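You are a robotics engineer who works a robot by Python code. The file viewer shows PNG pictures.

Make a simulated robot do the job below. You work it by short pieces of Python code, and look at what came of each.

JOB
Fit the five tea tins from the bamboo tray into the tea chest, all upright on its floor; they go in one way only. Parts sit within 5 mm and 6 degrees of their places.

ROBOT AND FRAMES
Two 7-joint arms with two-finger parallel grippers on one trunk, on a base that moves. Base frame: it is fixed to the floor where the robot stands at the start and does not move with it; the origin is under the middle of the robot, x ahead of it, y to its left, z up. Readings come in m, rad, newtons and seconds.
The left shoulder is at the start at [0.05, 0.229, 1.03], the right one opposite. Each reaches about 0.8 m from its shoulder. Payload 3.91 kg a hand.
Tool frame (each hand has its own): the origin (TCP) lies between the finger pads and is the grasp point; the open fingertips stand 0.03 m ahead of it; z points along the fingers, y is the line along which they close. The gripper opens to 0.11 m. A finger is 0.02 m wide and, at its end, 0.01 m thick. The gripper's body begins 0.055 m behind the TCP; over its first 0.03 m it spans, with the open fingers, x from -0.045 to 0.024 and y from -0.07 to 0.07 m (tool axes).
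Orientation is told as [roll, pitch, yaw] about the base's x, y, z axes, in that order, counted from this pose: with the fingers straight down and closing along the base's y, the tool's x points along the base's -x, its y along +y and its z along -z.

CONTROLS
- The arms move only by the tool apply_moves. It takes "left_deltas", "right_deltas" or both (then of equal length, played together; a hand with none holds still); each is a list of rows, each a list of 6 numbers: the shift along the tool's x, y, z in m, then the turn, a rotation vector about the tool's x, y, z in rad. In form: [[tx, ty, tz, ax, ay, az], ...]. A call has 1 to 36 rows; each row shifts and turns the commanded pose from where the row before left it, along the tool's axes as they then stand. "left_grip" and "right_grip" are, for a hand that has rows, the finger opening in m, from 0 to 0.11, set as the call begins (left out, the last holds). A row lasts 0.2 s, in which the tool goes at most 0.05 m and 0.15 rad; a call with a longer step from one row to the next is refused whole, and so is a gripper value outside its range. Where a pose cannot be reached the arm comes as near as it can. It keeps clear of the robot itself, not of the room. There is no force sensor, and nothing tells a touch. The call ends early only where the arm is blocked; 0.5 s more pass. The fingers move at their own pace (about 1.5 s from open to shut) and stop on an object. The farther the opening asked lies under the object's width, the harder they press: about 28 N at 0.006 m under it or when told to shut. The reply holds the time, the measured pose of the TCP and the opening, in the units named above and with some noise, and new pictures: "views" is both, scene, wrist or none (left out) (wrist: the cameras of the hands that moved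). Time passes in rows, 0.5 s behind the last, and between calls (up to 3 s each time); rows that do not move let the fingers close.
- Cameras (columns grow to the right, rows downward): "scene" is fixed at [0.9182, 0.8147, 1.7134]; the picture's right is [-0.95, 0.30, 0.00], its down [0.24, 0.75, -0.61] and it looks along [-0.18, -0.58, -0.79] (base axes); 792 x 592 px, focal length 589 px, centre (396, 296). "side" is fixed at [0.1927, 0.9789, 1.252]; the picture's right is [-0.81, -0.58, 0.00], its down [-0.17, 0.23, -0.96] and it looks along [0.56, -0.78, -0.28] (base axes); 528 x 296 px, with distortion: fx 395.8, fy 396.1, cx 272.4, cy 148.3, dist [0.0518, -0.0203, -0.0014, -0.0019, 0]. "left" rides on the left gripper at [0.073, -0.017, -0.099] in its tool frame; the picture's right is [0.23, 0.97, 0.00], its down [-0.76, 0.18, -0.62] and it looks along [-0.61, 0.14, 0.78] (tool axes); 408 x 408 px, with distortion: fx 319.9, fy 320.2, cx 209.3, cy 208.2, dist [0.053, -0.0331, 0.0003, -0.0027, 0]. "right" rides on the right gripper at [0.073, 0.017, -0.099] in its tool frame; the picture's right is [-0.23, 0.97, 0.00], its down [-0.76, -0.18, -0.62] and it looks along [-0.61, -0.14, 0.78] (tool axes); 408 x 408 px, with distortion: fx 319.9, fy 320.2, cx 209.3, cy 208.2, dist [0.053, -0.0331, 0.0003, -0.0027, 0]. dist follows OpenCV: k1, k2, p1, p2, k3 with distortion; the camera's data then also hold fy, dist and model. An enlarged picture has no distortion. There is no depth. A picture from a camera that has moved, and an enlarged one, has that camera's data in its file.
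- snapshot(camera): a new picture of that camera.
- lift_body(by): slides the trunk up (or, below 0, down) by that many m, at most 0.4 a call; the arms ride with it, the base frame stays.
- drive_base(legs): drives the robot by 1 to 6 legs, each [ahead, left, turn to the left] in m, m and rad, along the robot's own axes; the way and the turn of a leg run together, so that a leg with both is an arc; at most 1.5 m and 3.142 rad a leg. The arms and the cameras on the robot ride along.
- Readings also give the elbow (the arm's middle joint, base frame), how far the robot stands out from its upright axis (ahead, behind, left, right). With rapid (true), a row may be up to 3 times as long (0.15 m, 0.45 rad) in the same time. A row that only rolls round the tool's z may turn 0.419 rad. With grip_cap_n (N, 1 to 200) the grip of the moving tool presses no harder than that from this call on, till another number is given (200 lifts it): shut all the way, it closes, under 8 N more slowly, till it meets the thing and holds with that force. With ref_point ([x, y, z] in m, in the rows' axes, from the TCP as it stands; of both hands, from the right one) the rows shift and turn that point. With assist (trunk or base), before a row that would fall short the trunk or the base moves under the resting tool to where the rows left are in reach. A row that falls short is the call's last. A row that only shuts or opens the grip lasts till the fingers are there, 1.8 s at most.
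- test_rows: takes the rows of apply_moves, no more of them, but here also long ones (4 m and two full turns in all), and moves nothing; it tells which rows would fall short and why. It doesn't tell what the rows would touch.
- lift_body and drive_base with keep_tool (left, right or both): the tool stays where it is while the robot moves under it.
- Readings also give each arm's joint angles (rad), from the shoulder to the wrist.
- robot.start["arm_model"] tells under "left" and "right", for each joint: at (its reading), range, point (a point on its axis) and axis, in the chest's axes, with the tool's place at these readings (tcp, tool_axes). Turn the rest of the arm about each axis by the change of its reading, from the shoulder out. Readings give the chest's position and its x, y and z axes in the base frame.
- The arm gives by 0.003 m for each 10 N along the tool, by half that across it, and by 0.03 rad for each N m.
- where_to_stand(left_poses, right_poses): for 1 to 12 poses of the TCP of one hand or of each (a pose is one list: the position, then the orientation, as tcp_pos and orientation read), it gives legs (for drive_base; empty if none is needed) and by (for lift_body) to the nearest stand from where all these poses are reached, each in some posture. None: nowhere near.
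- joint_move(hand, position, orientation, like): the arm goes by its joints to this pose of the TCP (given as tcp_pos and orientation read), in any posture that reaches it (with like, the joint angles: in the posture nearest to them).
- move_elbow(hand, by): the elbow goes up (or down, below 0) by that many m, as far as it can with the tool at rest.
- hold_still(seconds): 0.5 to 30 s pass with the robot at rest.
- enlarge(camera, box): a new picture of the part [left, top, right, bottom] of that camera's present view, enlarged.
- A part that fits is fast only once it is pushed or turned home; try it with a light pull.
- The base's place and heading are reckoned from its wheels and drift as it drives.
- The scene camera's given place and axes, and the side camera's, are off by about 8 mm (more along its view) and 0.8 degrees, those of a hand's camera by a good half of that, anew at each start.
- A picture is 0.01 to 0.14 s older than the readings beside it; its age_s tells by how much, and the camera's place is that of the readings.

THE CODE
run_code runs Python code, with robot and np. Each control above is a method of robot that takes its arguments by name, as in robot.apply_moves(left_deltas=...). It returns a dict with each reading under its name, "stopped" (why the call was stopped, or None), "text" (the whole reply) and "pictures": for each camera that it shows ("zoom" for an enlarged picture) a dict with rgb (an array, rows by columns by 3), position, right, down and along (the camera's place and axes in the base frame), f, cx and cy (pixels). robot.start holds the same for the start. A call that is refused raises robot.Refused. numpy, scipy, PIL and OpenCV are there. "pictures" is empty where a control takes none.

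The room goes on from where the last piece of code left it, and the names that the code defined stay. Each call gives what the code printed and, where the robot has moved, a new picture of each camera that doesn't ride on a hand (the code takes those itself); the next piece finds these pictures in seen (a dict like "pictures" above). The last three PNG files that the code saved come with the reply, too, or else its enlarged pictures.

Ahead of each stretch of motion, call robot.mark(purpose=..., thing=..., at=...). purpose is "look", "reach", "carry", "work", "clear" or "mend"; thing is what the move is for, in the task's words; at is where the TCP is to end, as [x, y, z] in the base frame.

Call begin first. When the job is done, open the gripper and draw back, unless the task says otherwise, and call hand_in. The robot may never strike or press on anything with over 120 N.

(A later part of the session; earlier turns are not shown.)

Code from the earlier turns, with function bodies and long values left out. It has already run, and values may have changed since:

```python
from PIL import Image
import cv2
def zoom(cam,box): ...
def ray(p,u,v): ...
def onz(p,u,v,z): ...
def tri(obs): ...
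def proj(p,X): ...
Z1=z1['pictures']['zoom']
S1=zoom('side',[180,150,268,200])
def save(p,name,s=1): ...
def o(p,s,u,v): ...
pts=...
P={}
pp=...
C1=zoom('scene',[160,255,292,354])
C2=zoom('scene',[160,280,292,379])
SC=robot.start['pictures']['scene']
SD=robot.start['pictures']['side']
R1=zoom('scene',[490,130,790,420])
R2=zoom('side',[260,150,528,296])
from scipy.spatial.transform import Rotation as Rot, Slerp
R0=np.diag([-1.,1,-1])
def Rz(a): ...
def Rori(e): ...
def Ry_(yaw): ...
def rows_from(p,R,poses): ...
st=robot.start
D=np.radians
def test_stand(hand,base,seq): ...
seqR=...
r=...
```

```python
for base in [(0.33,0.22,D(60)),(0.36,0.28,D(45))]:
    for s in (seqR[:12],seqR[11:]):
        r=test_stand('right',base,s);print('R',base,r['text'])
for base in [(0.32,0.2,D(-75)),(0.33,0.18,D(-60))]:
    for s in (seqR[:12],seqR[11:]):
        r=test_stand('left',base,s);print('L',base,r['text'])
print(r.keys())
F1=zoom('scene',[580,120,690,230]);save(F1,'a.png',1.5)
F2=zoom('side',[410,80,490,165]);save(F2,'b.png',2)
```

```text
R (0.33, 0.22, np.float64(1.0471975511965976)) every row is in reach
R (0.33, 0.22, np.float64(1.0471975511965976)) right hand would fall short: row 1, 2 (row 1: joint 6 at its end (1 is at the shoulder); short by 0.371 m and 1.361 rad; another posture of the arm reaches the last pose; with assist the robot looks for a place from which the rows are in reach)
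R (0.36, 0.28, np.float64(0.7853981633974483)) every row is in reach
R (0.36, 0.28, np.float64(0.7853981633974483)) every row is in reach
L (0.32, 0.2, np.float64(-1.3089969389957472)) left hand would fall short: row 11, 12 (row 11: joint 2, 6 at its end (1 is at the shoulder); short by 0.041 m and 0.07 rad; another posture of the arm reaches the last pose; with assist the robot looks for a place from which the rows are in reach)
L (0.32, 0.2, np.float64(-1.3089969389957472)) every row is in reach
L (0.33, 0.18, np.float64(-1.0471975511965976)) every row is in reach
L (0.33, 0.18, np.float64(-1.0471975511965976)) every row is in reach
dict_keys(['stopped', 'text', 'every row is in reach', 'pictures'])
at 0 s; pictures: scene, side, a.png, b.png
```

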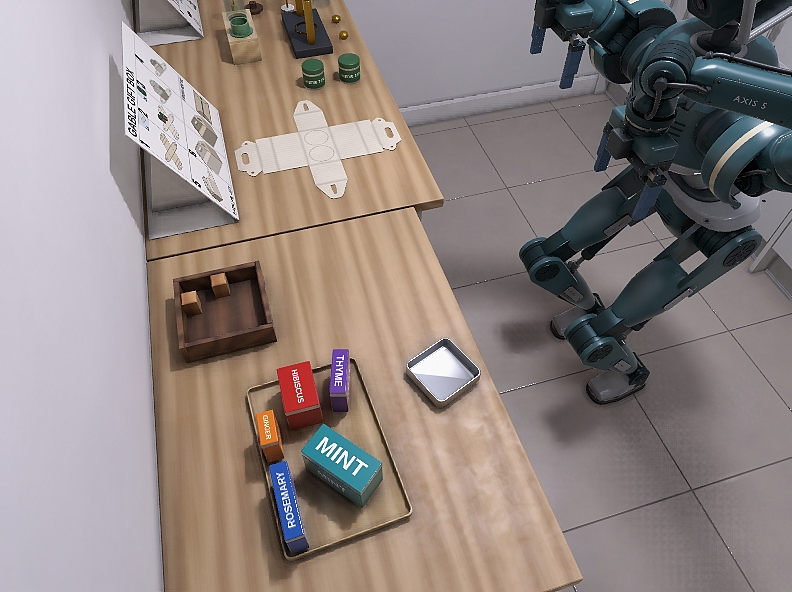

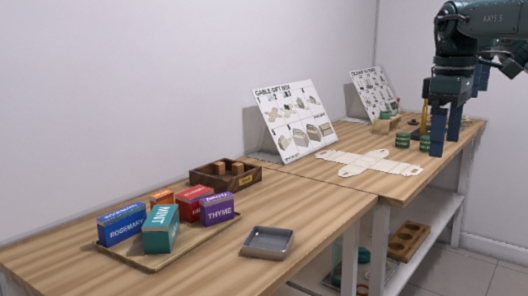

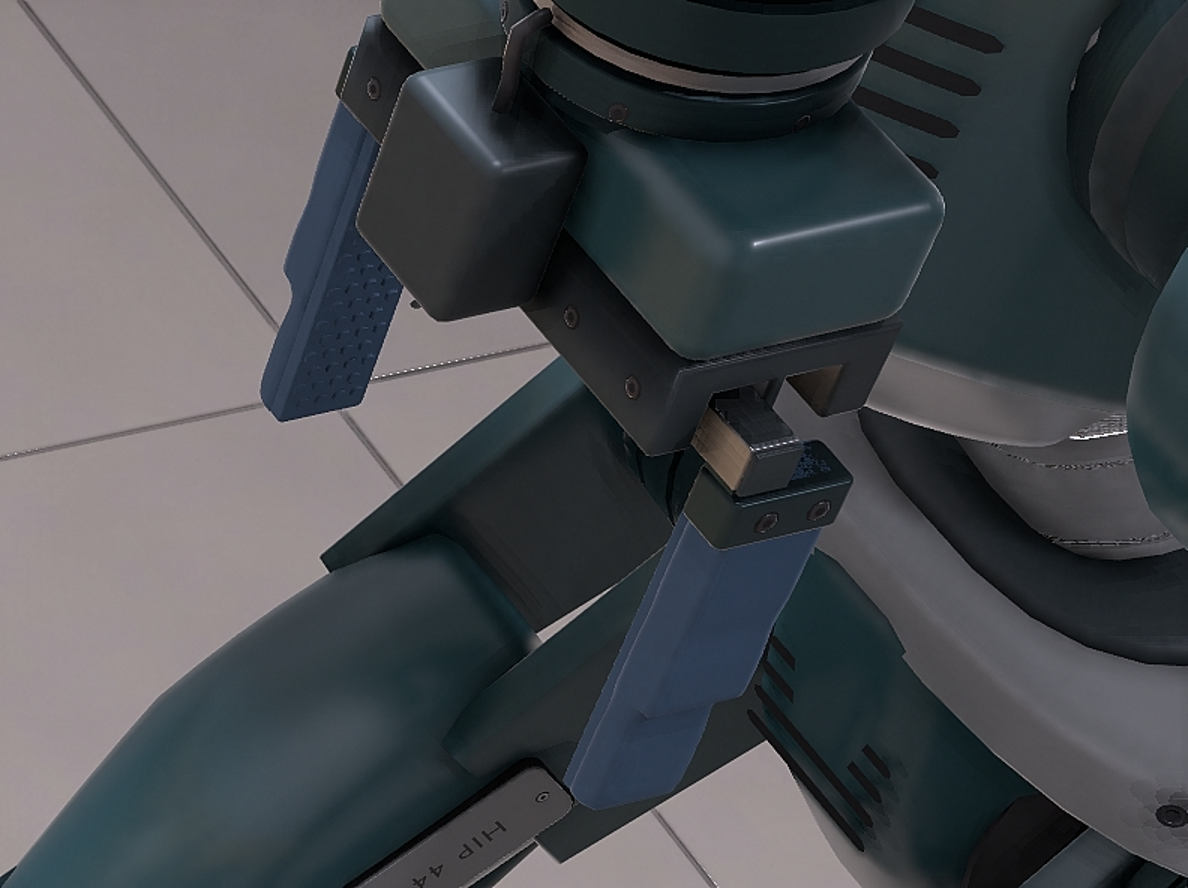

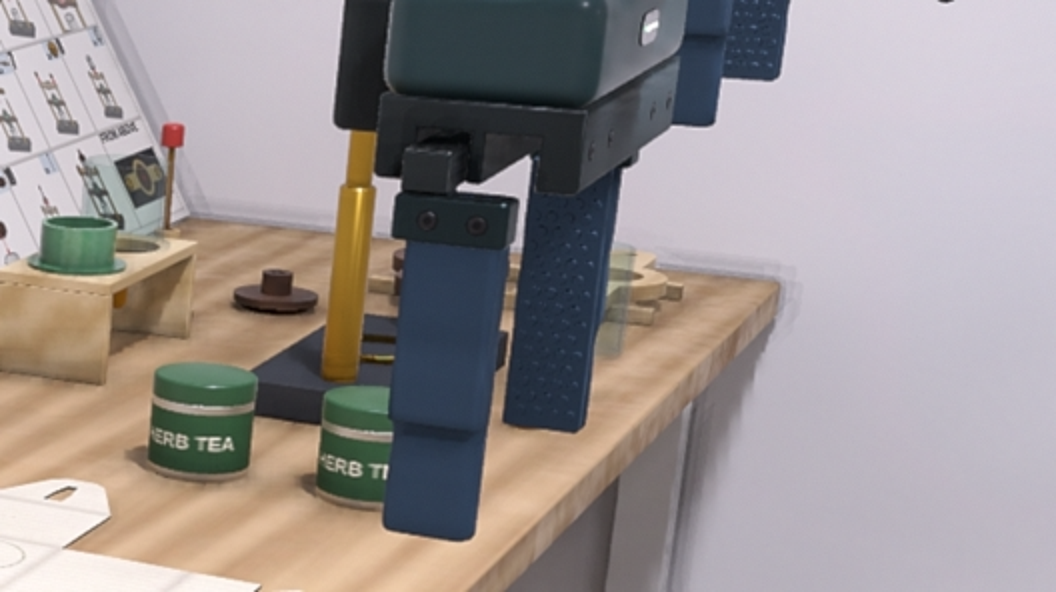

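```python
for uv in [(590,838),(558,790),(738,785),(465,635),(447,600)]:
    print('foot',onz(R1,uv[0]/1.5,uv[1]/1.5,0.0).round(3))
def ony(p,u,v,y):
    o_,d=ray(p,u,v);return o_+d*(y-o_[1])/d[1]
for n,uv in [('hip',(1032,377)),('knee',(603,682)),('kneefront',(535,690)),('pelvis side',(1000,305)),('hipTop',(1060,320))]:
    print(n,[ony(R1,uv[0]/1.5,uv[1]/1.5,y).round(3) for y in (0.15,0.18,0.21)])
for n,uv in [('pelvis front',(790,150)),('chest front',(830,120))]:
    print(n,[ony(R1,uv[0]/1.5,uv[1]/1.5,y).round(3) for y in (0.0,0.05)])
AM=st['arm_model']
def fk(hand,q):
    m=AM[hand];R=np.eye(3);t=np.zeros(3);pts=[]
    for i in range(7):
        a=np.array(m['axis'][i]);a=a/np.linalg.norm(a);p=np.array(m['point'][i])
        pts.append(R@p+t)
        Ri=Rot.from_rotvec(a*(q[i]-m['at'][i])).as_matrix()
        t=R@(p-Ri@p)+t;R=R@Ri
    return R@np.array(m['tcp'])+t,R@np.array(m['tool_axes']).T,pts
m=AM['right'];pp_=np.array(m['point']);print(np.linalg.norm(pp_[3]-pp_[1]),np.linalg.norm(pp_[5]-pp_[3]))
from scipy.optimize import least_squares
def ik(hand,p,R,q0):
    rg=np.array(AM[hand]['range']);mid=rg.mean(1);hw=(rg[:,1]-rg[:,0])/2
    def f(q):
        P_,R_,_=fk(hand,q)
        return np.r_[(P_-p)*100,Rot.from_matrix(R_.T@R).as_rotvec()*30,0.1*((q-mid)/hw)**3,0.02*(q-q0)]
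    s=least_squares(f,np.clip(q0,rg[:,0]+1e-3,rg[:,1]-1e-3),bounds=(rg[:,0],rg[:,1]))
    return s.x,np.linalg.norm(s.fun[:6])
for base in [(0.34,0.25,D(55))]:
    q=np.array(AM['right']['at'])
    for s in seqR:
        p=Rz(-base[2])@(np.array(s[:3])-[base[0],base[1],1.03]);q,e=ik('right',p,Ry_(D(s[3])-base[2]),q)
        print(s,q.round(2),round(e,3),(Rz(base[2])@fk('right',q)[2][3]+[base[0],base[1],1.03]).round(2))
```

```text
foot [0.033 0.161 0.   ]
foot [0.037 0.1   0.   ]
foot [-0.15   0.153  0.   ]
foot [ 0.04 -0.11  0.  ]
foot [ 0.038 -0.16   0.   ]
hip [array([-0.175,  0.15 ,  0.642]), array([-0.125,  0.18 ,  0.691]), array([-0.076,  0.21 ,  0.739])]
knee [array([0.112, 0.15 , 0.327]), array([0.148, 0.18 , 0.389]), array([0.185, 0.21 , 0.452])]
kneefront [array([0.187, 0.15 , 0.349]), array([0.22 , 0.18 , 0.411]), array([0.253, 0.21 , 0.472])]
pelvis side [array([-0.087,  0.15 ,  0.751]), array([-0.042,  0.18 ,  0.794]), array([0.004, 0.21 , 0.838])]
hipTop [array([-0.162,  0.15 ,  0.711]), array([-0.113,  0.18 ,  0.757]), array([-0.065,  0.21 ,  0.802])]
pelvis front [array([0.015, 0.   , 0.803]), array([0.071, 0.05 , 0.858])]
chest front [array([-0.01 ,  0.   ,  0.825]), array([0.047, 0.05 , 0.88 ])]
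0.3106501247384266 0.30065365455952797
[0.984, 0.483, 0.93, -90] [ 1.87  0.83 -1.8   1.08 -1.39  1.65 -0.38] 0.0 [0.86 0.21 1.09]
[0.984, 0.483, 0.852, -90] [ 1.69  0.86 -1.74  1.13 -1.47  1.53 -0.35] 0.0 [0.86 0.21 1.05]
[0.984, 0.483, 0.94, -90] [ 1.89  0.82 -1.82  1.07 -1.38  1.67 -0.38] 0.0 [0.85 0.21 1.1 ]
[1.017, 0.128, 0.94, 0] [ 0.56  1.96 -0.64  1.51 -1.24  1.55 -2.47] 0.0 [ 0.77 -0.04  1.13]
[1.017, 0.128, 0.856, 0] [ 0.55  1.92 -0.85  1.56 -1.26  1.32 -2.46] 0.0 [ 0.78 -0.04  1.12]
[1.017, 0.128, 0.92, 0] [ 0.49  1.99 -0.68  1.53 -1.19  1.45 -2.49] 0.0 [ 0.77 -0.04  1.14]
[0.929, 0.303, 0.92, -90] [-0.15  2.06  0.03  1.81 -1.12  1.34 -0.38] 0.0 [0.8  0.04 1.17]
[0.929, 0.303, 0.852, -90] [-0.29  1.97  0.04  1.85 -1.26  1.22 -0.32] 0.0 [0.82 0.04 1.14]
[1.045, 0.068, 0.94, -90] [ 0.35  2.09 -0.73  1.32 -1.01  1.41 -1.19] 0.0 [ 0.76 -0.03  1.17]
[1.045, 0.068, 0.856, -90] [ 0.36  2.   -0.88  1.37 -1.05  1.22 -1.16] 0.0 [ 0.78 -0.03  1.14]
[0.915, 0.414, 0.852, -52] [-0.77  2.25  0.45  1.67 -1.1   1.13 -0.88] 0.0 [0.84 0.15 1.16]
[0.985, 0.015, 0.856, -90] [ 0.59  2.19 -1.2   1.6  -1.02  1.1  -1.23] 0.0 [ 0.72 -0.06  1.17]
[0.99, 0.361, 0.852, 0] [ 1.59  1.25 -1.56  1.48 -1.57  1.6  -1.95] 0.0 [0.86 0.09 1.03]
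[1.074, 0.008, 0.856, -90] [ 0.59  1.88 -0.99  1.11 -1.16  1.36 -1.34] 0.0 [ 0.78 -0.04  1.1 ]
[0.855, 0.296, 0.852, -18] [ 0.75  1.57 -0.7   2.14 -1.55  1.6  -1.3 ] 0.0 [ 0.82 -0.    1.03]
[1.09, 0.096, 0.94, 0] [ 1.04  1.57 -0.66  1.06 -1.77  1.9  -2.72] 0.001 [ 0.82 -0.    1.04]
[1.09, 0.096, 0.856, 0] [ 0.27  1.74 -0.48  1.12 -1.33  1.45 -2.71] 0.0 [ 0.81 -0.01  1.08]
at 0 s; pictures: none, as the robot has not moved
```

```python
base=(0.345,0.22,D(60))
print(test_stand('right',base,seqR[:12])['text'])
print(test_stand('right',base,[seqR[0]]+seqR[11:])['text'])
th=base[2];M=np.array([[np.sin(th),-(1-np.cos(th))],[1-np.cos(th),np.sin(th)]])/th
leg=np.linalg.solve(M,base[:2]);print(leg)
tcp_end=Rz(th)@np.array(st['right_tcp_pos'])+[base[0],base[1],0]
robot.mark(purpose='reach',thing='rosemary tin',at=[float(x) for x in tcp_end])
r=robot.drive_base(legs=[[float(leg[0]),float(leg[1]),float(th)]]);print(r['text'])
last=r
```

```text
every row is in reach
every row is in reach
[0.42807212 0.01887635]
t: 7.1
left_tcp_pos: [0.3883, 0.5927, 1.075]
left_orientation: [0.0, -0.001, 0.868]
left_width: 0.1101
left_joint angles: [-0.283, 2.377, 0.77, 1.932, 2.405, -1.569, 0.796]
left_elbow: [0.0902, 0.5571, 1.2507]
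right_tcp_pos: [0.5987, 0.4145, 1.1379]
right_orientation: [0.0, -0.001, 0.866]
right_width: 0.1101
right_joint angles: [2.114, 0.325, -1.251, 1.569, -1.0, 2.011, -1.679]
right_elbow: [0.7686, 0.2081, 1.1912]
trunk travel left (down, up): [-0.25, 0.253]
robot x, y, heading: [0.3355, 0.1794, 0.868]
stands out: [0.397, 0.295, 0.507, 0.376]
chest position: [0.3376, 0.1791, 1.0302]
chest axes: [[0.6472, 0.7623, 0.0], [-0.7623, 0.6472, 0.0], [0.0, 0.0, 1.0]]
stopped in leg 1: the robot was blocked (the scanner: something stands in the base's way); the commanded pose is now the measured one
at 7 s; pictures: scene, side
```

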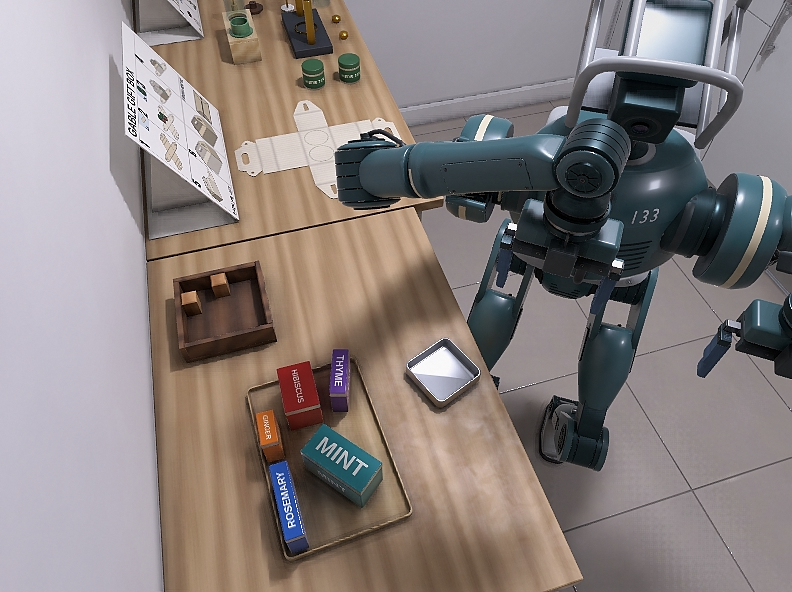

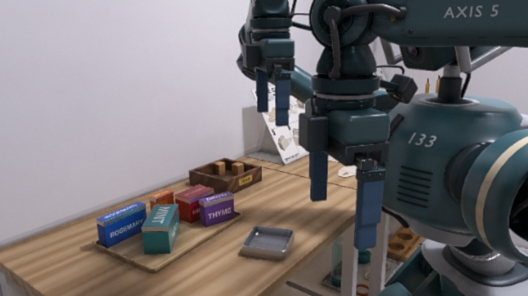

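```python
def test_stand2(base,seq,rd):
    bx,by,h=base;cx,cy,ch=rd['robot x, y, heading']
    p=np.array(rd['right_tcp_pos']);R=Rori(rd['right_orientation'])
    poses=[(Rz(ch-h)@(np.array(s[:3])-[bx,by,0])+[cx,cy,0],Ry_(D(s[3])-h+ch)) for s in seq]
    return robot.test_rows(right_deltas=rows_from(p,R,poses))['text']
for base in [tuple(last['robot x, y, heading']),(0.325,0.235,D(65))]:
    print(base,test_stand2(base,seqR[:12],last))
    print(test_stand2(base,[seqR[0]]+seqR[11:],last))
A=zoom('scene',[430,230,690,490]);save(A,'a.png',1.3)
B=zoom('side',[240,180,480,296]);save(B,'b.png',2)
```

```text
(0.3355, 0.1794, 0.868) right hand would fall short: row 3 (row 3: joint 4 at its end (1 is at the shoulder); short by 0.01 m and 0.0 rad; another posture of the arm reaches the last pose; with assist the robot looks for a place from which the rows are in reach)
every row is in reach
(0.325, 0.235, np.float64(1.1344640137963142)) every row is in reach
every row is in reach
at 7 s; pictures: scene, side, a.png, b.png
```

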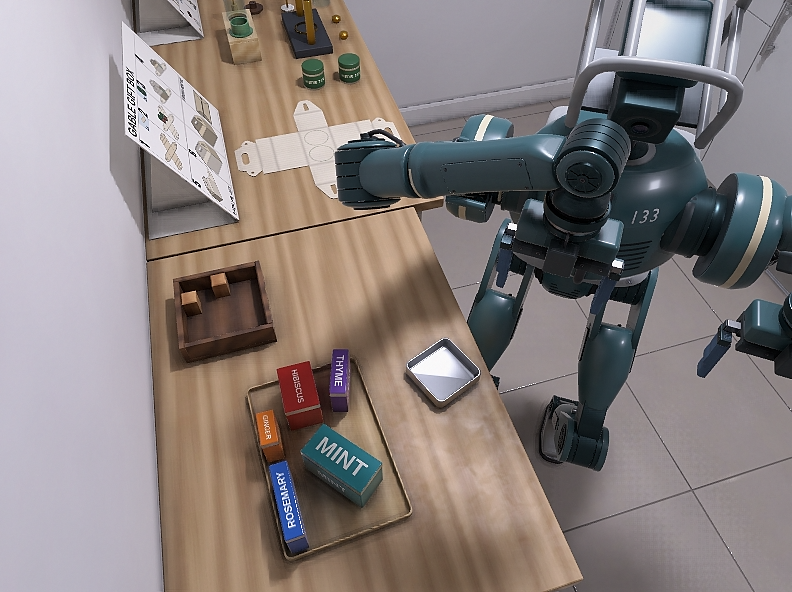

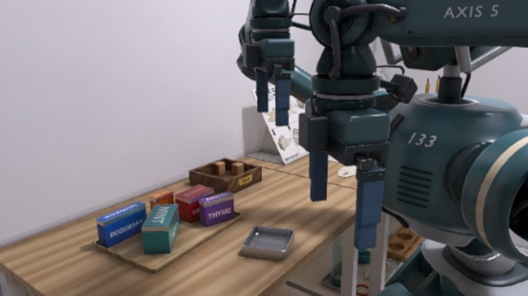

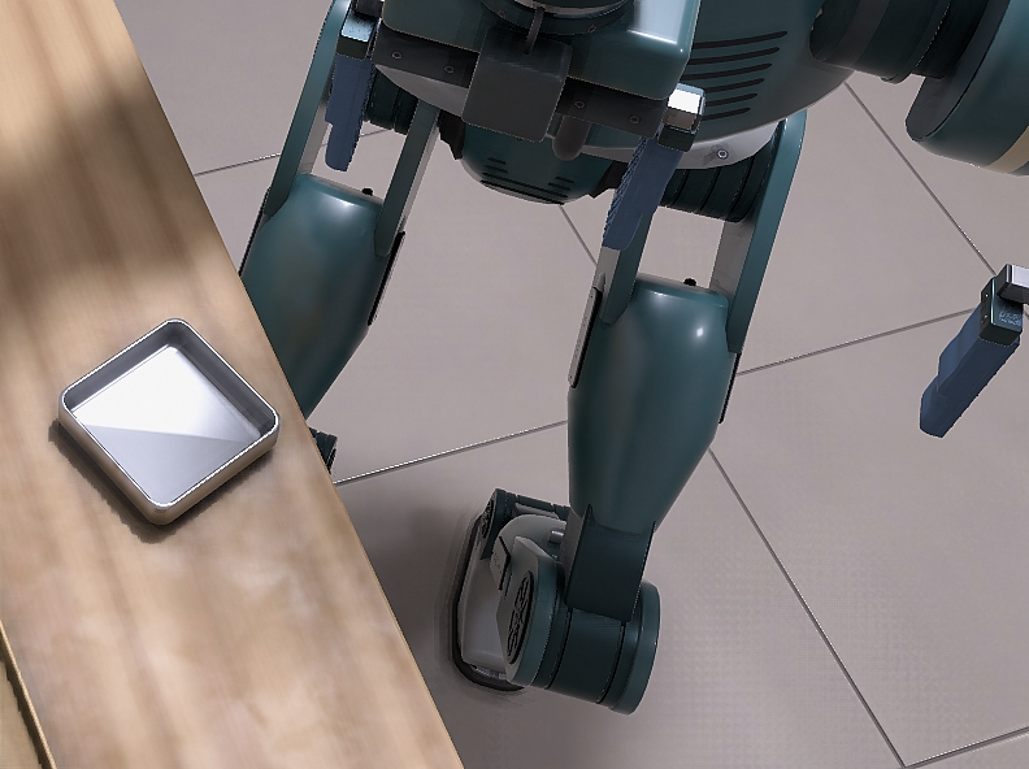

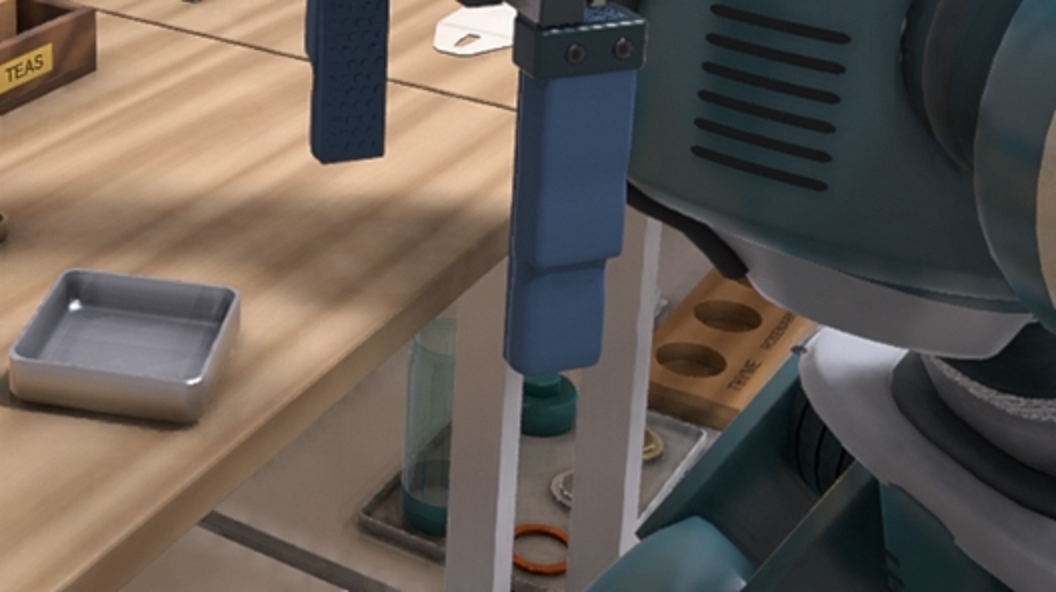

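```python
cx,cy,ch=last['robot x, y, heading'];tg=(0.326,0.235,D(65))
th=tg[2]-ch;d=(Rz(-ch)@np.array([tg[0]-cx,tg[1]-cy,0]))[:2]
M=np.array([[np.sin(th),-(1-np.cos(th))],[1-np.cos(th),np.sin(th)]])/th
leg=np.linalg.solve(M,d)
tcp_end=Rz(tg[2])@np.array(st['right_tcp_pos'])+[tg[0],tg[1],0]
robot.mark(purpose='reach',thing='rosemary tin',at=[float(x) for x in tcp_end])
r=robot.drive_base(legs=[[float(leg[0]),float(leg[1]),float(th)]]);print(r['text'])
last=r
```

```text
t: 8.6
left_tcp_pos: [0.271, 0.6437, 1.0745]
left_orientation: [-0.001, 0.0, 1.13]
left_width: 0.1101
left_joint angles: [-0.283, 2.377, 0.77, 1.932, 2.405, -1.569, 0.796]
left_elbow: [-0.0085, 0.5322, 1.2484]
right_tcp_pos: [0.5188, 0.5268, 1.1379]
right_orientation: [0.0, 0.0, 1.127]
right_width: 0.1101
right_joint angles: [2.114, 0.325, -1.251, 1.569, -1.0, 2.011, -1.679]
right_elbow: [0.7366, 0.3719, 1.1901]
trunk travel left (down, up): [-0.25, 0.253]
robot x, y, heading: [0.3303, 0.2297, 1.13]
stands out: [0.397, 0.295, 0.507, 0.377]
chest position: [0.3272, 0.2313, 1.03]
chest axes: [[0.4281, 0.9037, -0.0001], [-0.9037, 0.4281, 0.0003], [0.0003, 0.0, 1.0]]
at 9 s; pictures: scene, side
```

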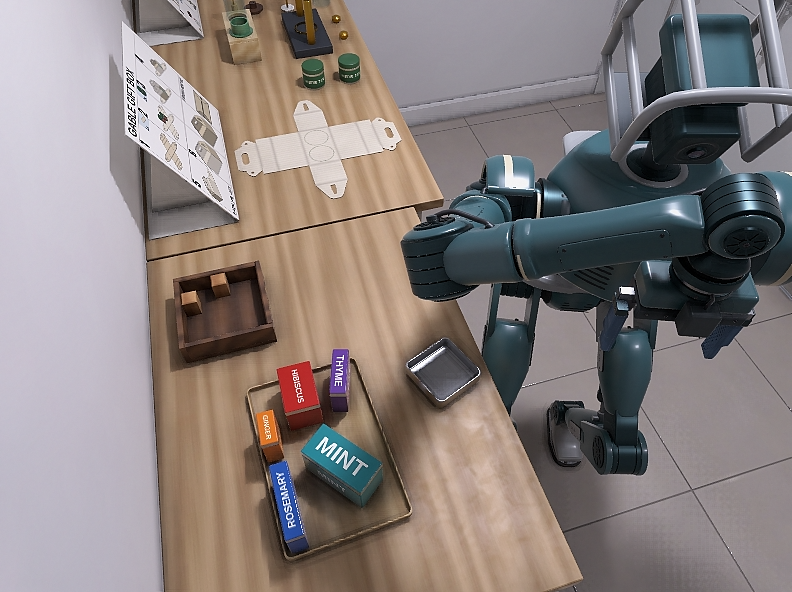

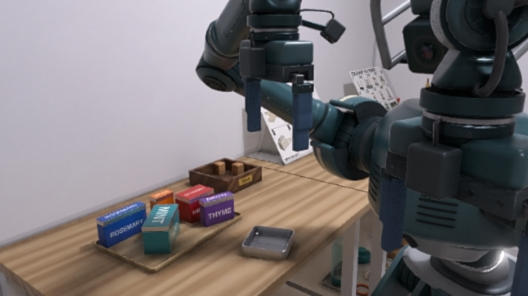

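```python
s=robot.snapshot(camera='right');print(s['text']);print(s.keys())
cmd={'p':np.array(last['right_tcp_pos']),'R':Rori(last['right_orientation'])}
def yaw_of(R): 
    return Rot.from_matrix(R@R0).as_euler('xyz')[2]
def plan(wps,v=0.04,w=0.13,blend=0.03,ease=2.0,vend=None):
    """wps: list of (pos,R); rounded polyline from the commanded pose, eased at both ends"""
    Ps=[cmd['p']]+[np.array(a,float) for a,_ in wps];Rs=[cmd['R']]+[b for _,b in wps]
    # dense polyline
    dp=[];dr=[]
    for i in range(len(Ps)-1):
        rv=Rot.from_matrix(Rs[i+1]@Rs[i].T).as_rotvec()
        n=max(2,int(np.ceil(max(np.linalg.norm(Ps[i+1]-Ps[i])/0.001,np.linalg.norm(rv)/0.004))))
        for t in np.arange(n)/n:
            dp.append(Ps[i]+(Ps[i+1]-Ps[i])*t);dr.append(Rot.from_rotvec(rv*t).as_matrix()@Rs[i])
    dp.append(Ps[-1]);dr.append(Rs[-1]);dp=np.array(dp);q=Rot.from_matrix(np.array(dr)).as_quat()
    for i in range(1,len(q)):
        if q[i]@q[i-1]<0:q[i]*=-1
    N=len(dp);k=int(blend/0.001);sp=dp.copy();sq=q.copy()
    for i in range(N):
        h=min(k,i,N-1-i);sp[i]=dp[i-h:i+h+1].mean(0);sq[i]=q[i-h:i+h+1].mean(0)
    rr=Rot.from_quat(sq)
    c=np.maximum(np.linalg.norm(np.diff(sp,axis=0),axis=1)/v,(rr[1:]*rr[:-1].inv()).magnitude()/w)+1e-9
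    c=np.r_[0,np.cumsum(c)];L=c[-1]
    n=max(1,int(np.ceil(L+ease*0.75))) if L>0.3 else 1
    sv=np.minimum(1,np.minimum((np.arange(n)+1)/(ease+0.5),(n-np.arange(n))/(ease+0.5)))
    while sv.sum()<L:
        n+=1;sv=np.minimum(1,np.minimum((np.arange(n)+1)/(ease+0.5),(n-np.arange(n))/(ease+0.5)))
    ss=np.cumsum(sv)/sv.sum()*L;ss[-1]=L
    sl=Slerp(c,rr)
    return [(np.array([np.interp(x,c,sp[:,j]) for j in range(3)]),sl(min(x,L)).as_matrix()) for x in ss]
LOG=[]
def run(poses,grip=None,views='none',test=True,extra=0,**kw):
    global last
    rows=rows_from(cmd['p'],cmd['R'],poses)+[[0.]*6]*extra
    if test:
        t=robot.test_rows(right_deltas=rows)['text']
        if 'every row' not in t: raise Exception(t)
    a=dict(right_deltas=rows,views=views,**kw)
    if grip is not None:a['right_grip']=float(grip)
    r=robot.apply_moves(**a);last=r
    if poses: cmd['p'],cmd['R']=poses[-1]
    if r['stopped']:
        print('STOPPED',r['stopped']);cmd['p']=np.array(r['right_tcp_pos']);cmd['R']=Rori(r['right_orientation'])
    print(len(rows),'rows t',r['t'],'cmd',cmd['p'].round(4),round(np.degrees(yaw_of(cmd['R'])),2),'meas',r['right_tcp_pos'],np.degrees(r['right_orientation']).round(2),'w',r['right_width'],'q',r['right_joint angles'],'chest',r['chest position'])
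    return r
def mark(purpose,thing,at): robot.mark(purpose=purpose,thing=thing,at=[float(x) for x in at])
hover=np.array([0.984,0.483,0.925]);yr=D(-88.6)
mid=np.array([0.835,0.497,1.0])
ps=plan([(mid,Ry_(D(-40)))])
rows=rows_from(cmd['p'],cmd['R'],ps+[(hover,Ry_(yr))]);print(len(rows),robot.test_rows(right_deltas=rows)['text'])
```

```text
taken
dict_keys(['stopped', 'text', 'taken', 'pictures'])
17 every row is in reach
at 9 s; pictures: scene, side
```

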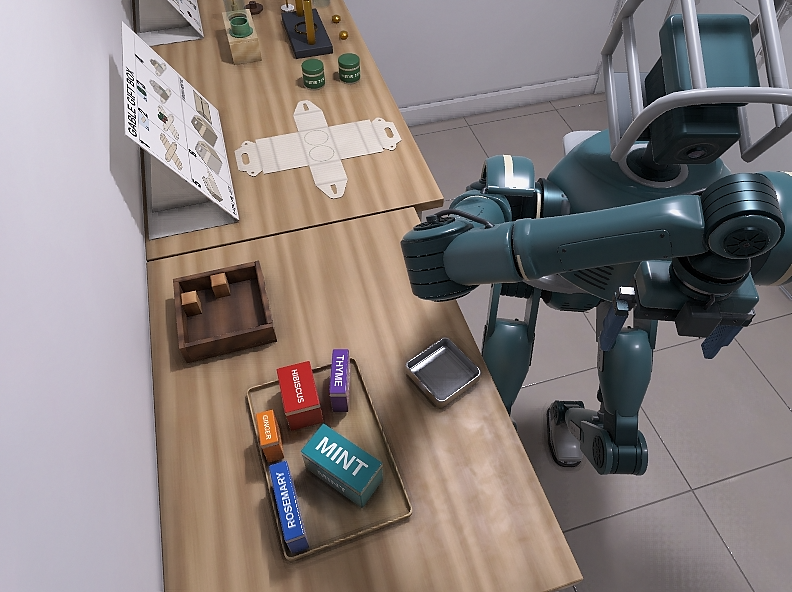

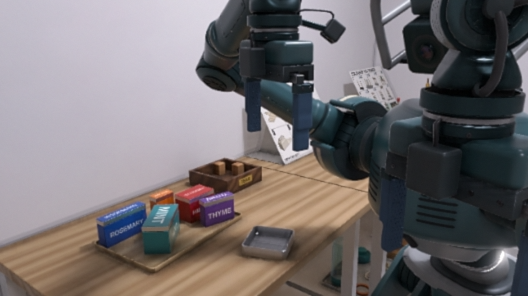

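```python
mark('reach','rosemary tin',[0.984,0.483,0.852])
r=run(ps,grip=0.056)
def hsnap(n=6):
    """hand picture, with the camera pose averaged over a few readings"""
    ps_=[robot.snapshot(camera='right')['pictures']['right'] for _ in range(n)]
    p=dict(ps_[-1]);p['rgb']=np.mean([a['rgb'] for a in ps_],0).round().astype(np.uint8)
    print('pos sd',np.std([a['position'] for a in ps_],0).round(5),'ax sd',np.std([a['along'] for a in ps_],0).round(5))
    for k in ('position','right','down','along'): p[k]=np.mean([a[k] for a in ps_],0)
    return p
H1=hsnap();H1['tcp']=(np.array(r['right_tcp_pos']),Rori(r['right_orientation']))
def draw(p,polys,name,s=2.5,col=(0,255,0)):
    im=cv2.resize(p['rgb'],None,fx=s,fy=s,interpolation=cv2.INTER_CUBIC)
    for Q in polys:
        uv=proj(p,Q)*s
        cv2.polylines(im,[np.round(uv*16).astype(np.int32)],True,col,1,cv2.LINE_AA,4)
    Image.fromarray(im).save(name)
draw(H1,[P[k] for k in ('hib','thy','gin','ros','min','chest')],'a.png')
```

```text
16 rows t 12.1 cmd [0.835 0.497 1.   ] -40.0 meas [0.8345, 0.4967, 0.9982] [ -0.23   0.23 -39.82] w 0.0562 q [2.229, 1.021, -1.965, 1.607, -1.229, 1.738, -0.771] chest [0.3271, 0.2316, 1.0298]
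pos sd [0. 0. 0.] ax sd [0. 0. 0.]
at 12 s; pictures: scene, side, a.png
```

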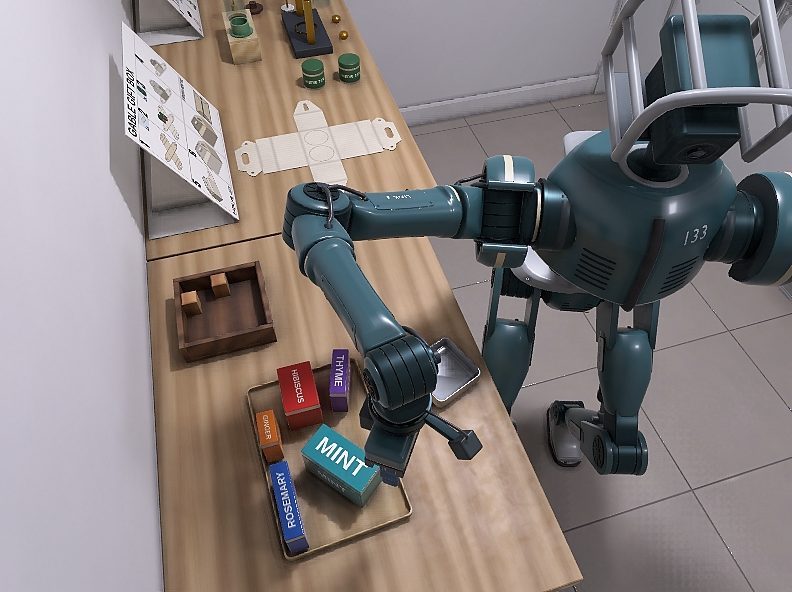

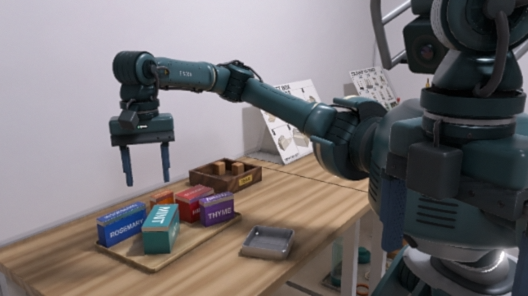

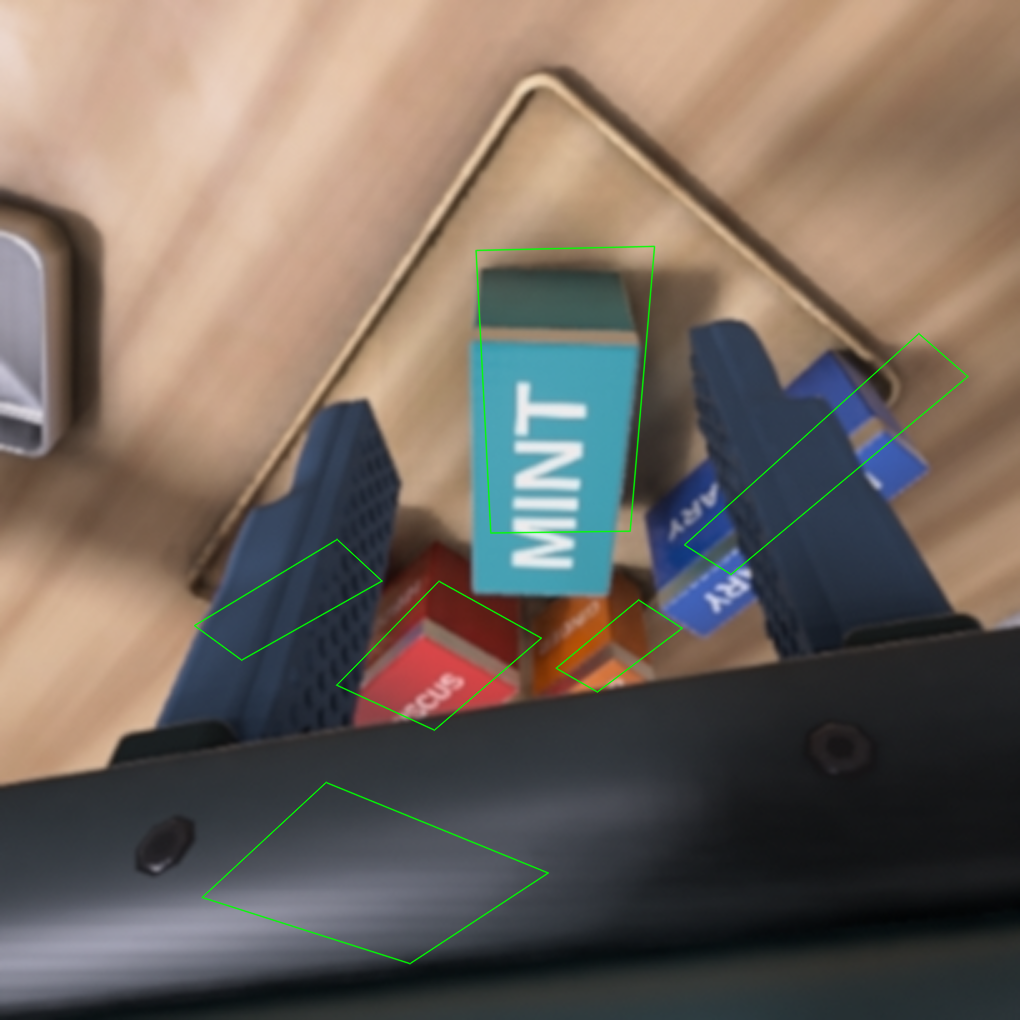

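```python
H1a=zoom('right',[110,90,310,290]);save(H1a,'a.png',2.5)
H1b=zoom('right',[240,110,390,260]);save(H1b,'b.png',2.5)
G1=zoom('side',[100,135,200,195]);save(G1,'c.png',2)
print({k:v for k,v in H1a.items() if k!='rgb'},H1a['rgb'].shape)
```

```text
{'position': array([0.79  , 0.5566, 1.0962]), 'right': array([ 0.7968,  0.6042, -0.0061]), 'down': array([ 0.4764, -0.6219,  0.6216]), 'along': array([ 0.3718, -0.4982, -0.7833]), 'f': 655.7, 'cx': 202.0, 'cy': 240.7, 'age_s': 0.019} (408, 408, 3)
at 12 s; pictures: a.png, b.png, c.png
```

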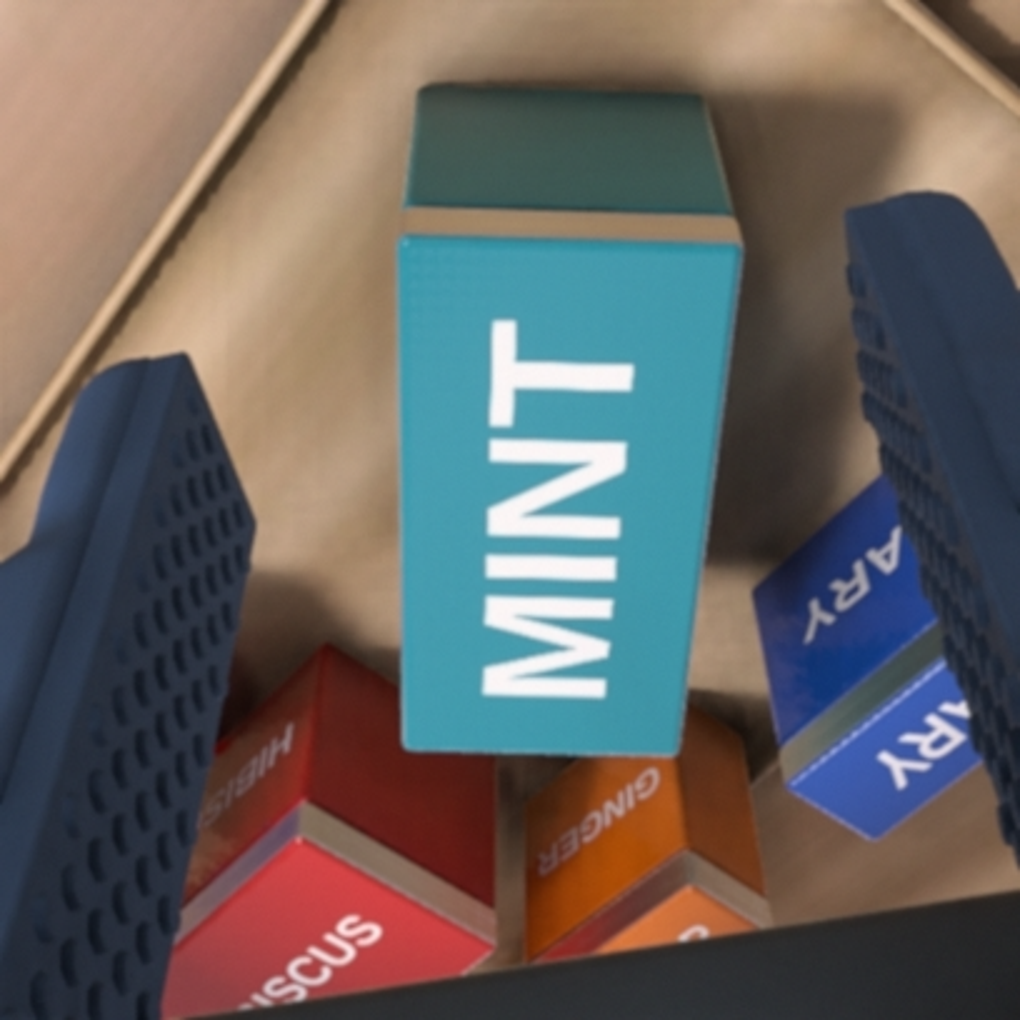

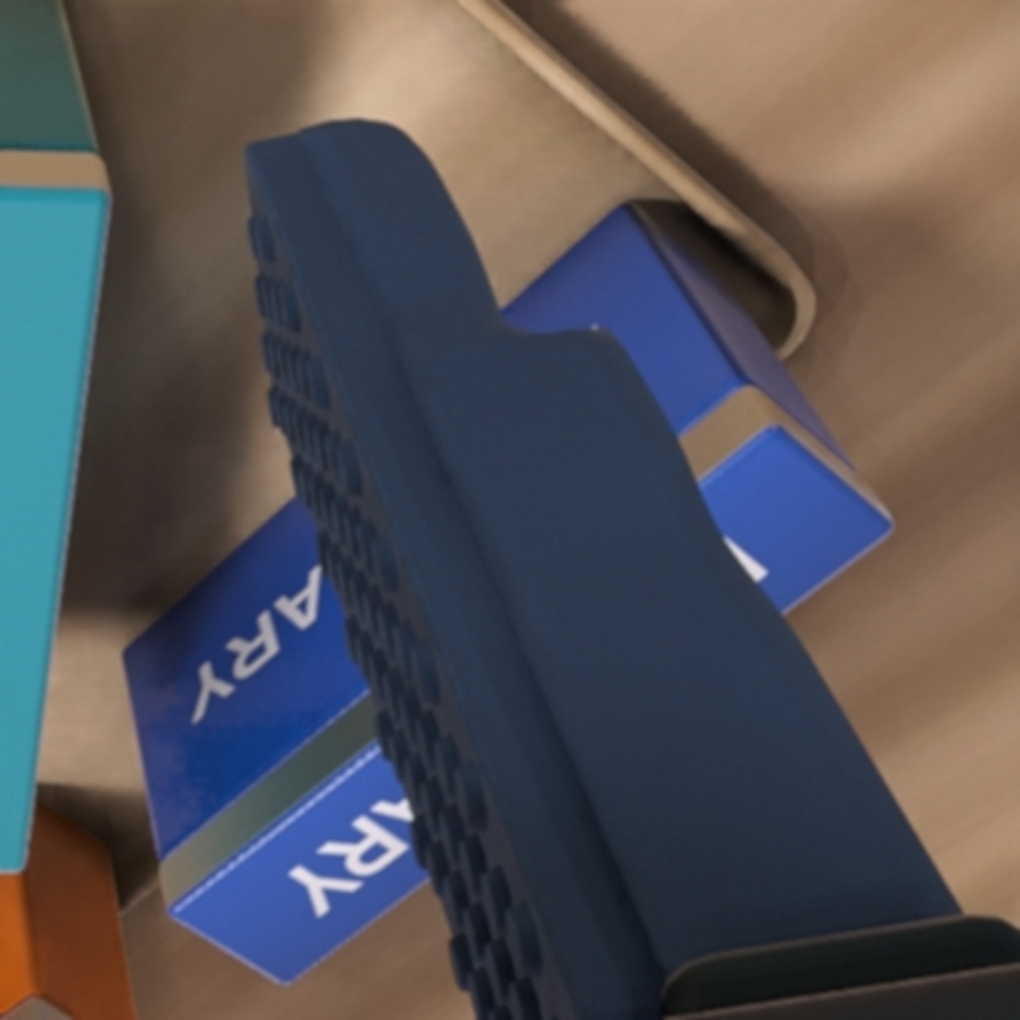

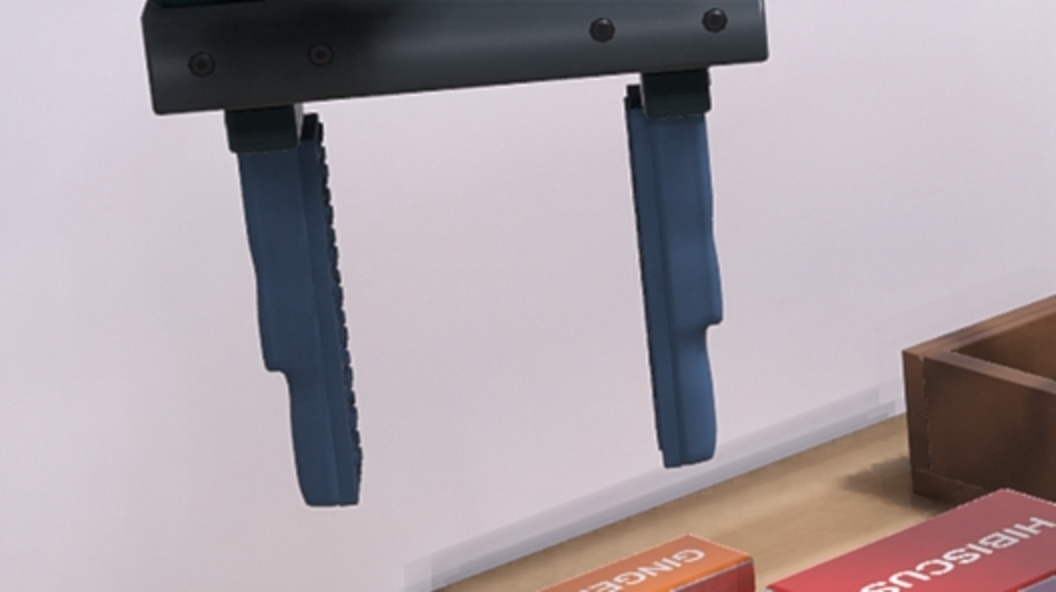

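```python
def axes(p): return np.c_[p['right'],p['down'],p['along']]
def orth(M):
    U,_,Vt=np.linalg.svd(M);return U@Vt
MR=orth(Rori(st['right_orientation']).T@axes(st['pictures']['right'])+H1['tcp'][1].T@axes(H1));MP=np.array([0.073,0.017,-0.099])
print(MR.T.round(4))
CELLS={'hib':(3,2),'thy':(3,1),'gin':(2,1),'ros':(4,1),'min':(4,2)}
par={};prior={}
def addp(n,v,sd=None,mean=None):
    par[n]=np.array(v,float).ravel()
    if sd is not None: prior[n]=(np.array(par[n] if mean is None else mean,float).copy(),np.broadcast_to(np.array(sd,float),par[n].shape).copy())
addp('drift',[0,0,0],[0.05,0.05,0.1])
for c in ('scene','side'): addp(c,np.zeros(6),[0.006]*3+[D(0.6)]*3)
addp('mount',np.zeros(6),[0.003]*3+[D(0.35)]*3)
addp('cell',[0.0293,0.0017],[0.002,0.002]);addp('h',[0.067],[0.01]);addp('ztray',[0.775],[0.05])
addp('fing',[0.01,0.0005,0.03],[0.0005,0.0005,0.0005])
SG={}
for k,(nl,nw) in CELLS.items():
    Q=P[k];c=Q.mean(0);e=Q[1]-Q[0];e2=Q[2]-Q[1]
    e=e if np.linalg.norm(e)>np.linalg.norm(e2) else e2
    a=np.arctan2(e[1],e[0])%np.pi
    addp(k,[c[0],c[1],a]);SG[k]=np.sign((Q-c)@Rz(a))[:,:2];print(k,np.degrees(a),SG[k].tolist())
addp('chest',[1.0307,0.0685,D(-1.4)]);addp('cdim',[0.1697,0.1682,0.820,0.768,0.779],[0.01,0.01,0.05,0.05,0.05])
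SG['chest']=np.array([[1,-1],[-1,-1],[-1,1],[1,1]])
def size(k,x): return np.array(CELLS[k])*x['cell'][0]-x['cell'][1]
def tin_pt(k,i,top):
    def f(x):
        c=x[k];l=SG[k][i]*size(k,x)/2
        return Rz(c[2])@np.r_[l,0]+[c[0],c[1],x['ztray'][0]+(x['h'][0] if top else 0)]
    return f
def chest_pt(i,top):
    def f(x):
        c=x['chest'];d=x['cdim']
        return Rz(c[2])@np.r_[SG['chest'][i]*d[:2]/2,0]+[c[0],c[1],d[2] if top else d[3]]
    return f
STN={}
def add_station(n,r,hp=None):
    """tool pose at a stop: mean of reading and of what the hand camera's pose says"""
    p=np.array(r['right_tcp_pos']);R=Rori(r['right_orientation'])
    if hp is not None:
        R2=orth(axes(hp))@MR.T;p2=np.array(hp['position'])-R2@MP
        print('station',n,'cam-reading',((p2-p)*1000).round(1),np.degrees(Rot.from_matrix(R2@R.T).as_rotvec()).round(2),'reading-cmd',((p-cmd['p'])*1000).round(1))
        p=(p+p2)/2;R=orth(R+R2)
    STN[n]=(p,R,r['right_width']);addp('st_'+n,np.zeros(6),[0.0005]*3+[D(0.1)]*3)
def tool(n,x):
    p,R,w=STN[n];e=x['st_'+n];return p+e[:3],Rot.from_rotvec(e[3:]).as_matrix()@R
def fing_pt(n,sx,sy):
    def f(x):
        p,R=tool(n,x);g=x['fing'];return p+R@np.array([sx*g[0],sy*(STN[n][2]/2+g[1]),g[2]])
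    return f
def campose(c,x):
    if c in ('scene','side'):
        p=SC if c=='scene' else SD;e=x[c];d=x['drift'];Rd=Rz(d[2]);piv=np.array([0.95,0.3,0])
        return Rd@(np.array(p['position'])+e[:3]-piv)+piv+[d[0],d[1],0],Rd@Rot.from_rotvec(e[3:]).as_matrix()@orth(axes(p))
    p,R=tool(c,x);e=x['mount'];return p+R@(MP+e[:3]),R@Rot.from_rotvec(e[3:]).as_matrix()@MR
def fixed(p,c,x=None):
    pos,A=campose(c,x or par);q=dict(p);q.update(position=pos,right=A[:,0],down=A[:,1],along=A[:,2]);return q
OBS=[]
def ob(c,p,s,u,v,f,sd=2.0,tag=''):
    OBS.append((c,(u/s-p['cx'])/p['f'],(v/s-p['cy'])/p['f'],f,sd/s/p['f'],tag))
def camname(p): return 'scene' if p['position'][2]>1.6 else 'side'
for k in CELLS:
    for i,pr in enumerate(pts[k]):
        for p,u,v in pr: ob(camname(p),p,1,u,v,tin_pt(k,i,True),1.5,k+str(i))
for i,pr in enumerate(pts['chest']):
    for p,u,v in pr: ob(camname(p),p,1,u,v,chest_pt(i,True),1.5,'chest'+str(i))
for pr,f in zip(pts['bot'],[tin_pt('hib',2,0),tin_pt('thy',2,0),tin_pt('min',3,0),tin_pt('min',2,0),tin_pt('ros',2,0),chest_pt(3,0)]):
    for p,u,v in pr: ob(camname(p),p,1,u,v,f,2,'bot')
ob('scene',C2,1.5,1054,552,chest_pt(2,0),2,'cb2');ob('side',S1,2,975,361,chest_pt(1,0),3,'cb1')
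add_station('h1',r,H1)
for (u,v),f in [((399,235),tin_pt('min',2,1)),((741,243),tin_pt('min',3,1)),((680,757),tin_pt('min',0,1)),((401,751),tin_pt('min',1,1)),((419,87),tin_pt('min',2,0)),((704,94),tin_pt('min',3,0)),((300,836),tin_pt('hib',2,1)),((495,945),tin_pt('hib',3,1)),((328,643),tin_pt('hib',2,0)),((692,884),tin_pt('gin',2,1)),((186,352),fing_pt('h1',1,-1)),((256,524),fing_pt('h1',-1,-1)),((846,209),fing_pt('h1',1,1))]:
    ob('h1',H1a,2.5,u,v,f,3,'h1a %d,%d'%(u,v))
for (u,v),f in [((167,912),tin_pt('ros',1,1)),((286,986),tin_pt('ros',0,1)),((776,424),tin_pt('ros',2,1)),((893,524),tin_pt('ros',3,1)),((122,657),tin_pt('ros',1,0)),((630,201),tin_pt('ros',2,0))]:
    ob('h1',H1b,2.5,u,v,f,4,'h1b %d,%d'%(u,v))
ob('side',G1,2,356,505,fing_pt('h1',1,1),3,'g1');ob('side',G1,2,666,467,fing_pt('h1',1,-1),3,'g1')
EXTRA=[]
def solve(show=2.5):
    keys=list(par);sz=[len(par[k]) for k in keys];ix=np.r_[0,np.cumsum(sz)]
    def un(v): return {k:v[ix[i]:ix[i+1]] for i,k in enumerate(keys)}
    def res(v):
        x=un(v);cp={};out=[]
        for c,a,b,f,sd,tag in OBS:
            if c not in cp: cp[c]=campose(c,x)
            q=cp[c][1].T@(f(x)-cp[c][0]);out+=[(q[0]/q[2]-a)/sd,(q[1]/q[2]-b)/sd]
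        return np.concatenate([out]+[g(x) for g in EXTRA]+[(x[k]-m)/s for k,(m,s) in prior.items()])
    s=least_squares(res,np.concatenate([par[k] for k in keys]),x_scale=0.001,loss='soft_l1',f_scale=2.0)
    par.update({k:v.copy() for k,v in un(s.x).items()})
    rr=s.fun[:2*len(OBS)].reshape(-1,2)
    print('rms',np.sqrt((rr**2).mean()).round(2),[(OBS[i][0],OBS[i][5],rr[i].round(1).tolist()) for i in range(len(OBS)) if np.abs(rr[i]).max()>show])
    sd=un(np.sqrt(np.diag(np.linalg.pinv(s.jac.T@s.jac))))
    return sd
def report(sd,keys=None):
    for k in keys or par: print(k,par[k].round(4),'+-',sd[k].round(4))
sd=solve();report(sd)
```

```text
[[-2.267e-01  9.740e-01 -1.000e-04]
 [-7.611e-01 -1.772e-01 -6.240e-01]
 [-6.078e-01 -1.414e-01  7.814e-01]]
hib 88.71051324005266 [[-1.0, -1.0], [-1.0, 1.0], [1.0, 1.0], [1.0, -1.0]]
thy 72.40262960236933 [[-1.0, -1.0], [-1.0, 1.0], [1.0, 1.0], [1.0, -1.0]]
gin 88.35503888312823 [[-1.0, -1.0], [-1.0, 1.0], [1.0, 1.0], [1.0, -1.0]]
ros 91.29041776708225 [[-1.0, -1.0], [-1.0, 1.0], [1.0, 1.0], [1.0, -1.0]]
min 127.98832410511277 [[-1.0, -1.0], [-1.0, 1.0], [1.0, 1.0], [1.0, -1.0]]
station h1 cam-reading [ 0.1  0.  -1.2] [-0.05  0.07  0.1 ] reading-cmd [-0.5 -0.3 -1.8]
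rms 0.49 []
drift [ 0.0058 -0.0336 -0.0442] +- [0.0063 0.0059 0.0081]
scene [ 0.0017 -0.0007 -0.0039  0.0021  0.0054 -0.0006] +- [0.0051 0.0049 0.0047 0.0032 0.0031 0.0063]
side [-0.0016  0.0003  0.0024  0.0047 -0.0059 -0.    ] +- [0.0051 0.0049 0.0027 0.0017 0.0024 0.0063]
mount [ 0.0007 -0.0019  0.0009 -0.0005  0.0072  0.003 ] +- [0.0007 0.0006 0.0013 0.003  0.0039 0.0046]
cell [0.0291 0.0021] +- [0.0002 0.0003]
h [0.066] +- [0.0006]
ztray [0.7826] +- [0.0018]
fing [0.0097 0.0011 0.03  ] +- [0.0002 0.0003 0.0005]
hib [0.9316 0.2777 1.5056] +- [0.0017 0.002  0.0065]
thy [0.8587 0.2733 1.2205] +- [0.0015 0.002  0.0069]
gin [0.9951 0.3327 1.4964] +- [0.0018 0.0019 0.0085]
ros [0.9938 0.4535 1.5497] +- [0.0016 0.0013 0.0059]
min [0.8996 0.4198 2.1896] +- [0.0012 0.0012 0.0056]
chest [ 1.0212  0.042  -0.0589] +- [0.003  0.004  0.0058]
cdim [0.1669 0.1663 0.8262 0.7765 0.779 ] +- [0.0012 0.0014 0.002  0.0023 0.05  ]
st_h1 [-0.      0.      0.      0.0003  0.0004  0.    ] +- [0.0005 0.0005 0.0005 0.0017 0.0017 0.0017]
at 12 s; pictures: none, as the robot has not moved
```

```python
c=par['ros'];top=par['ztray'][0]+par['h'][0]
mark('reach','rosemary tin',[c[0],c[1],top+0.011])
ps=plan([([c[0]-0.01,c[1]+0.003,0.93],Ry_(c[2]-np.pi+D(3))),([c[0],c[1],top+0.052],Ry_(c[2]-np.pi))])
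r=run(ps)
H2=robot.snapshot(camera='right')['pictures']['right'];add_station('h2',r,H2)
def box_edges(k,x=None):
    x=x or par;T=[tin_pt(k,i,1)(x) for i in range(4)];B=[tin_pt(k,i,0)(x) for i in range(4)]
    return [np.array(T),np.array(B)]
def draw2(p,c,polys,name,s):
    draw(fixed(p,c),polys,name,s)
H2a=zoom('right',[100,0,380,280]);save(H2a,'a.png',2.5)
G2=zoom('side',[80,165,190,250]);save(G2,'b.png',2)
draw2(H2,'h2',sum([box_edges(k) for k in CELLS],[]),'c.png',2.5)
```

```text
9 rows t 14.5 cmd [0.9938 0.4535 0.9006] -91.21 meas [0.9922, 0.4528, 0.8985] [ -0.29  -0.11 -90.81] w 0.0562 q [2.065, 1.134, -2.126, 1.239, -1.342, 1.546, -0.38] chest [0.3269, 0.2316, 1.0308]
station h2 cam-reading [ 1.2 -0.2 -1.2] [ 0.09  0.01 -0.15] reading-cmd [-1.6 -0.7 -2.1]
at 14 s; pictures: scene, side, a.png, b.png, c.png
```

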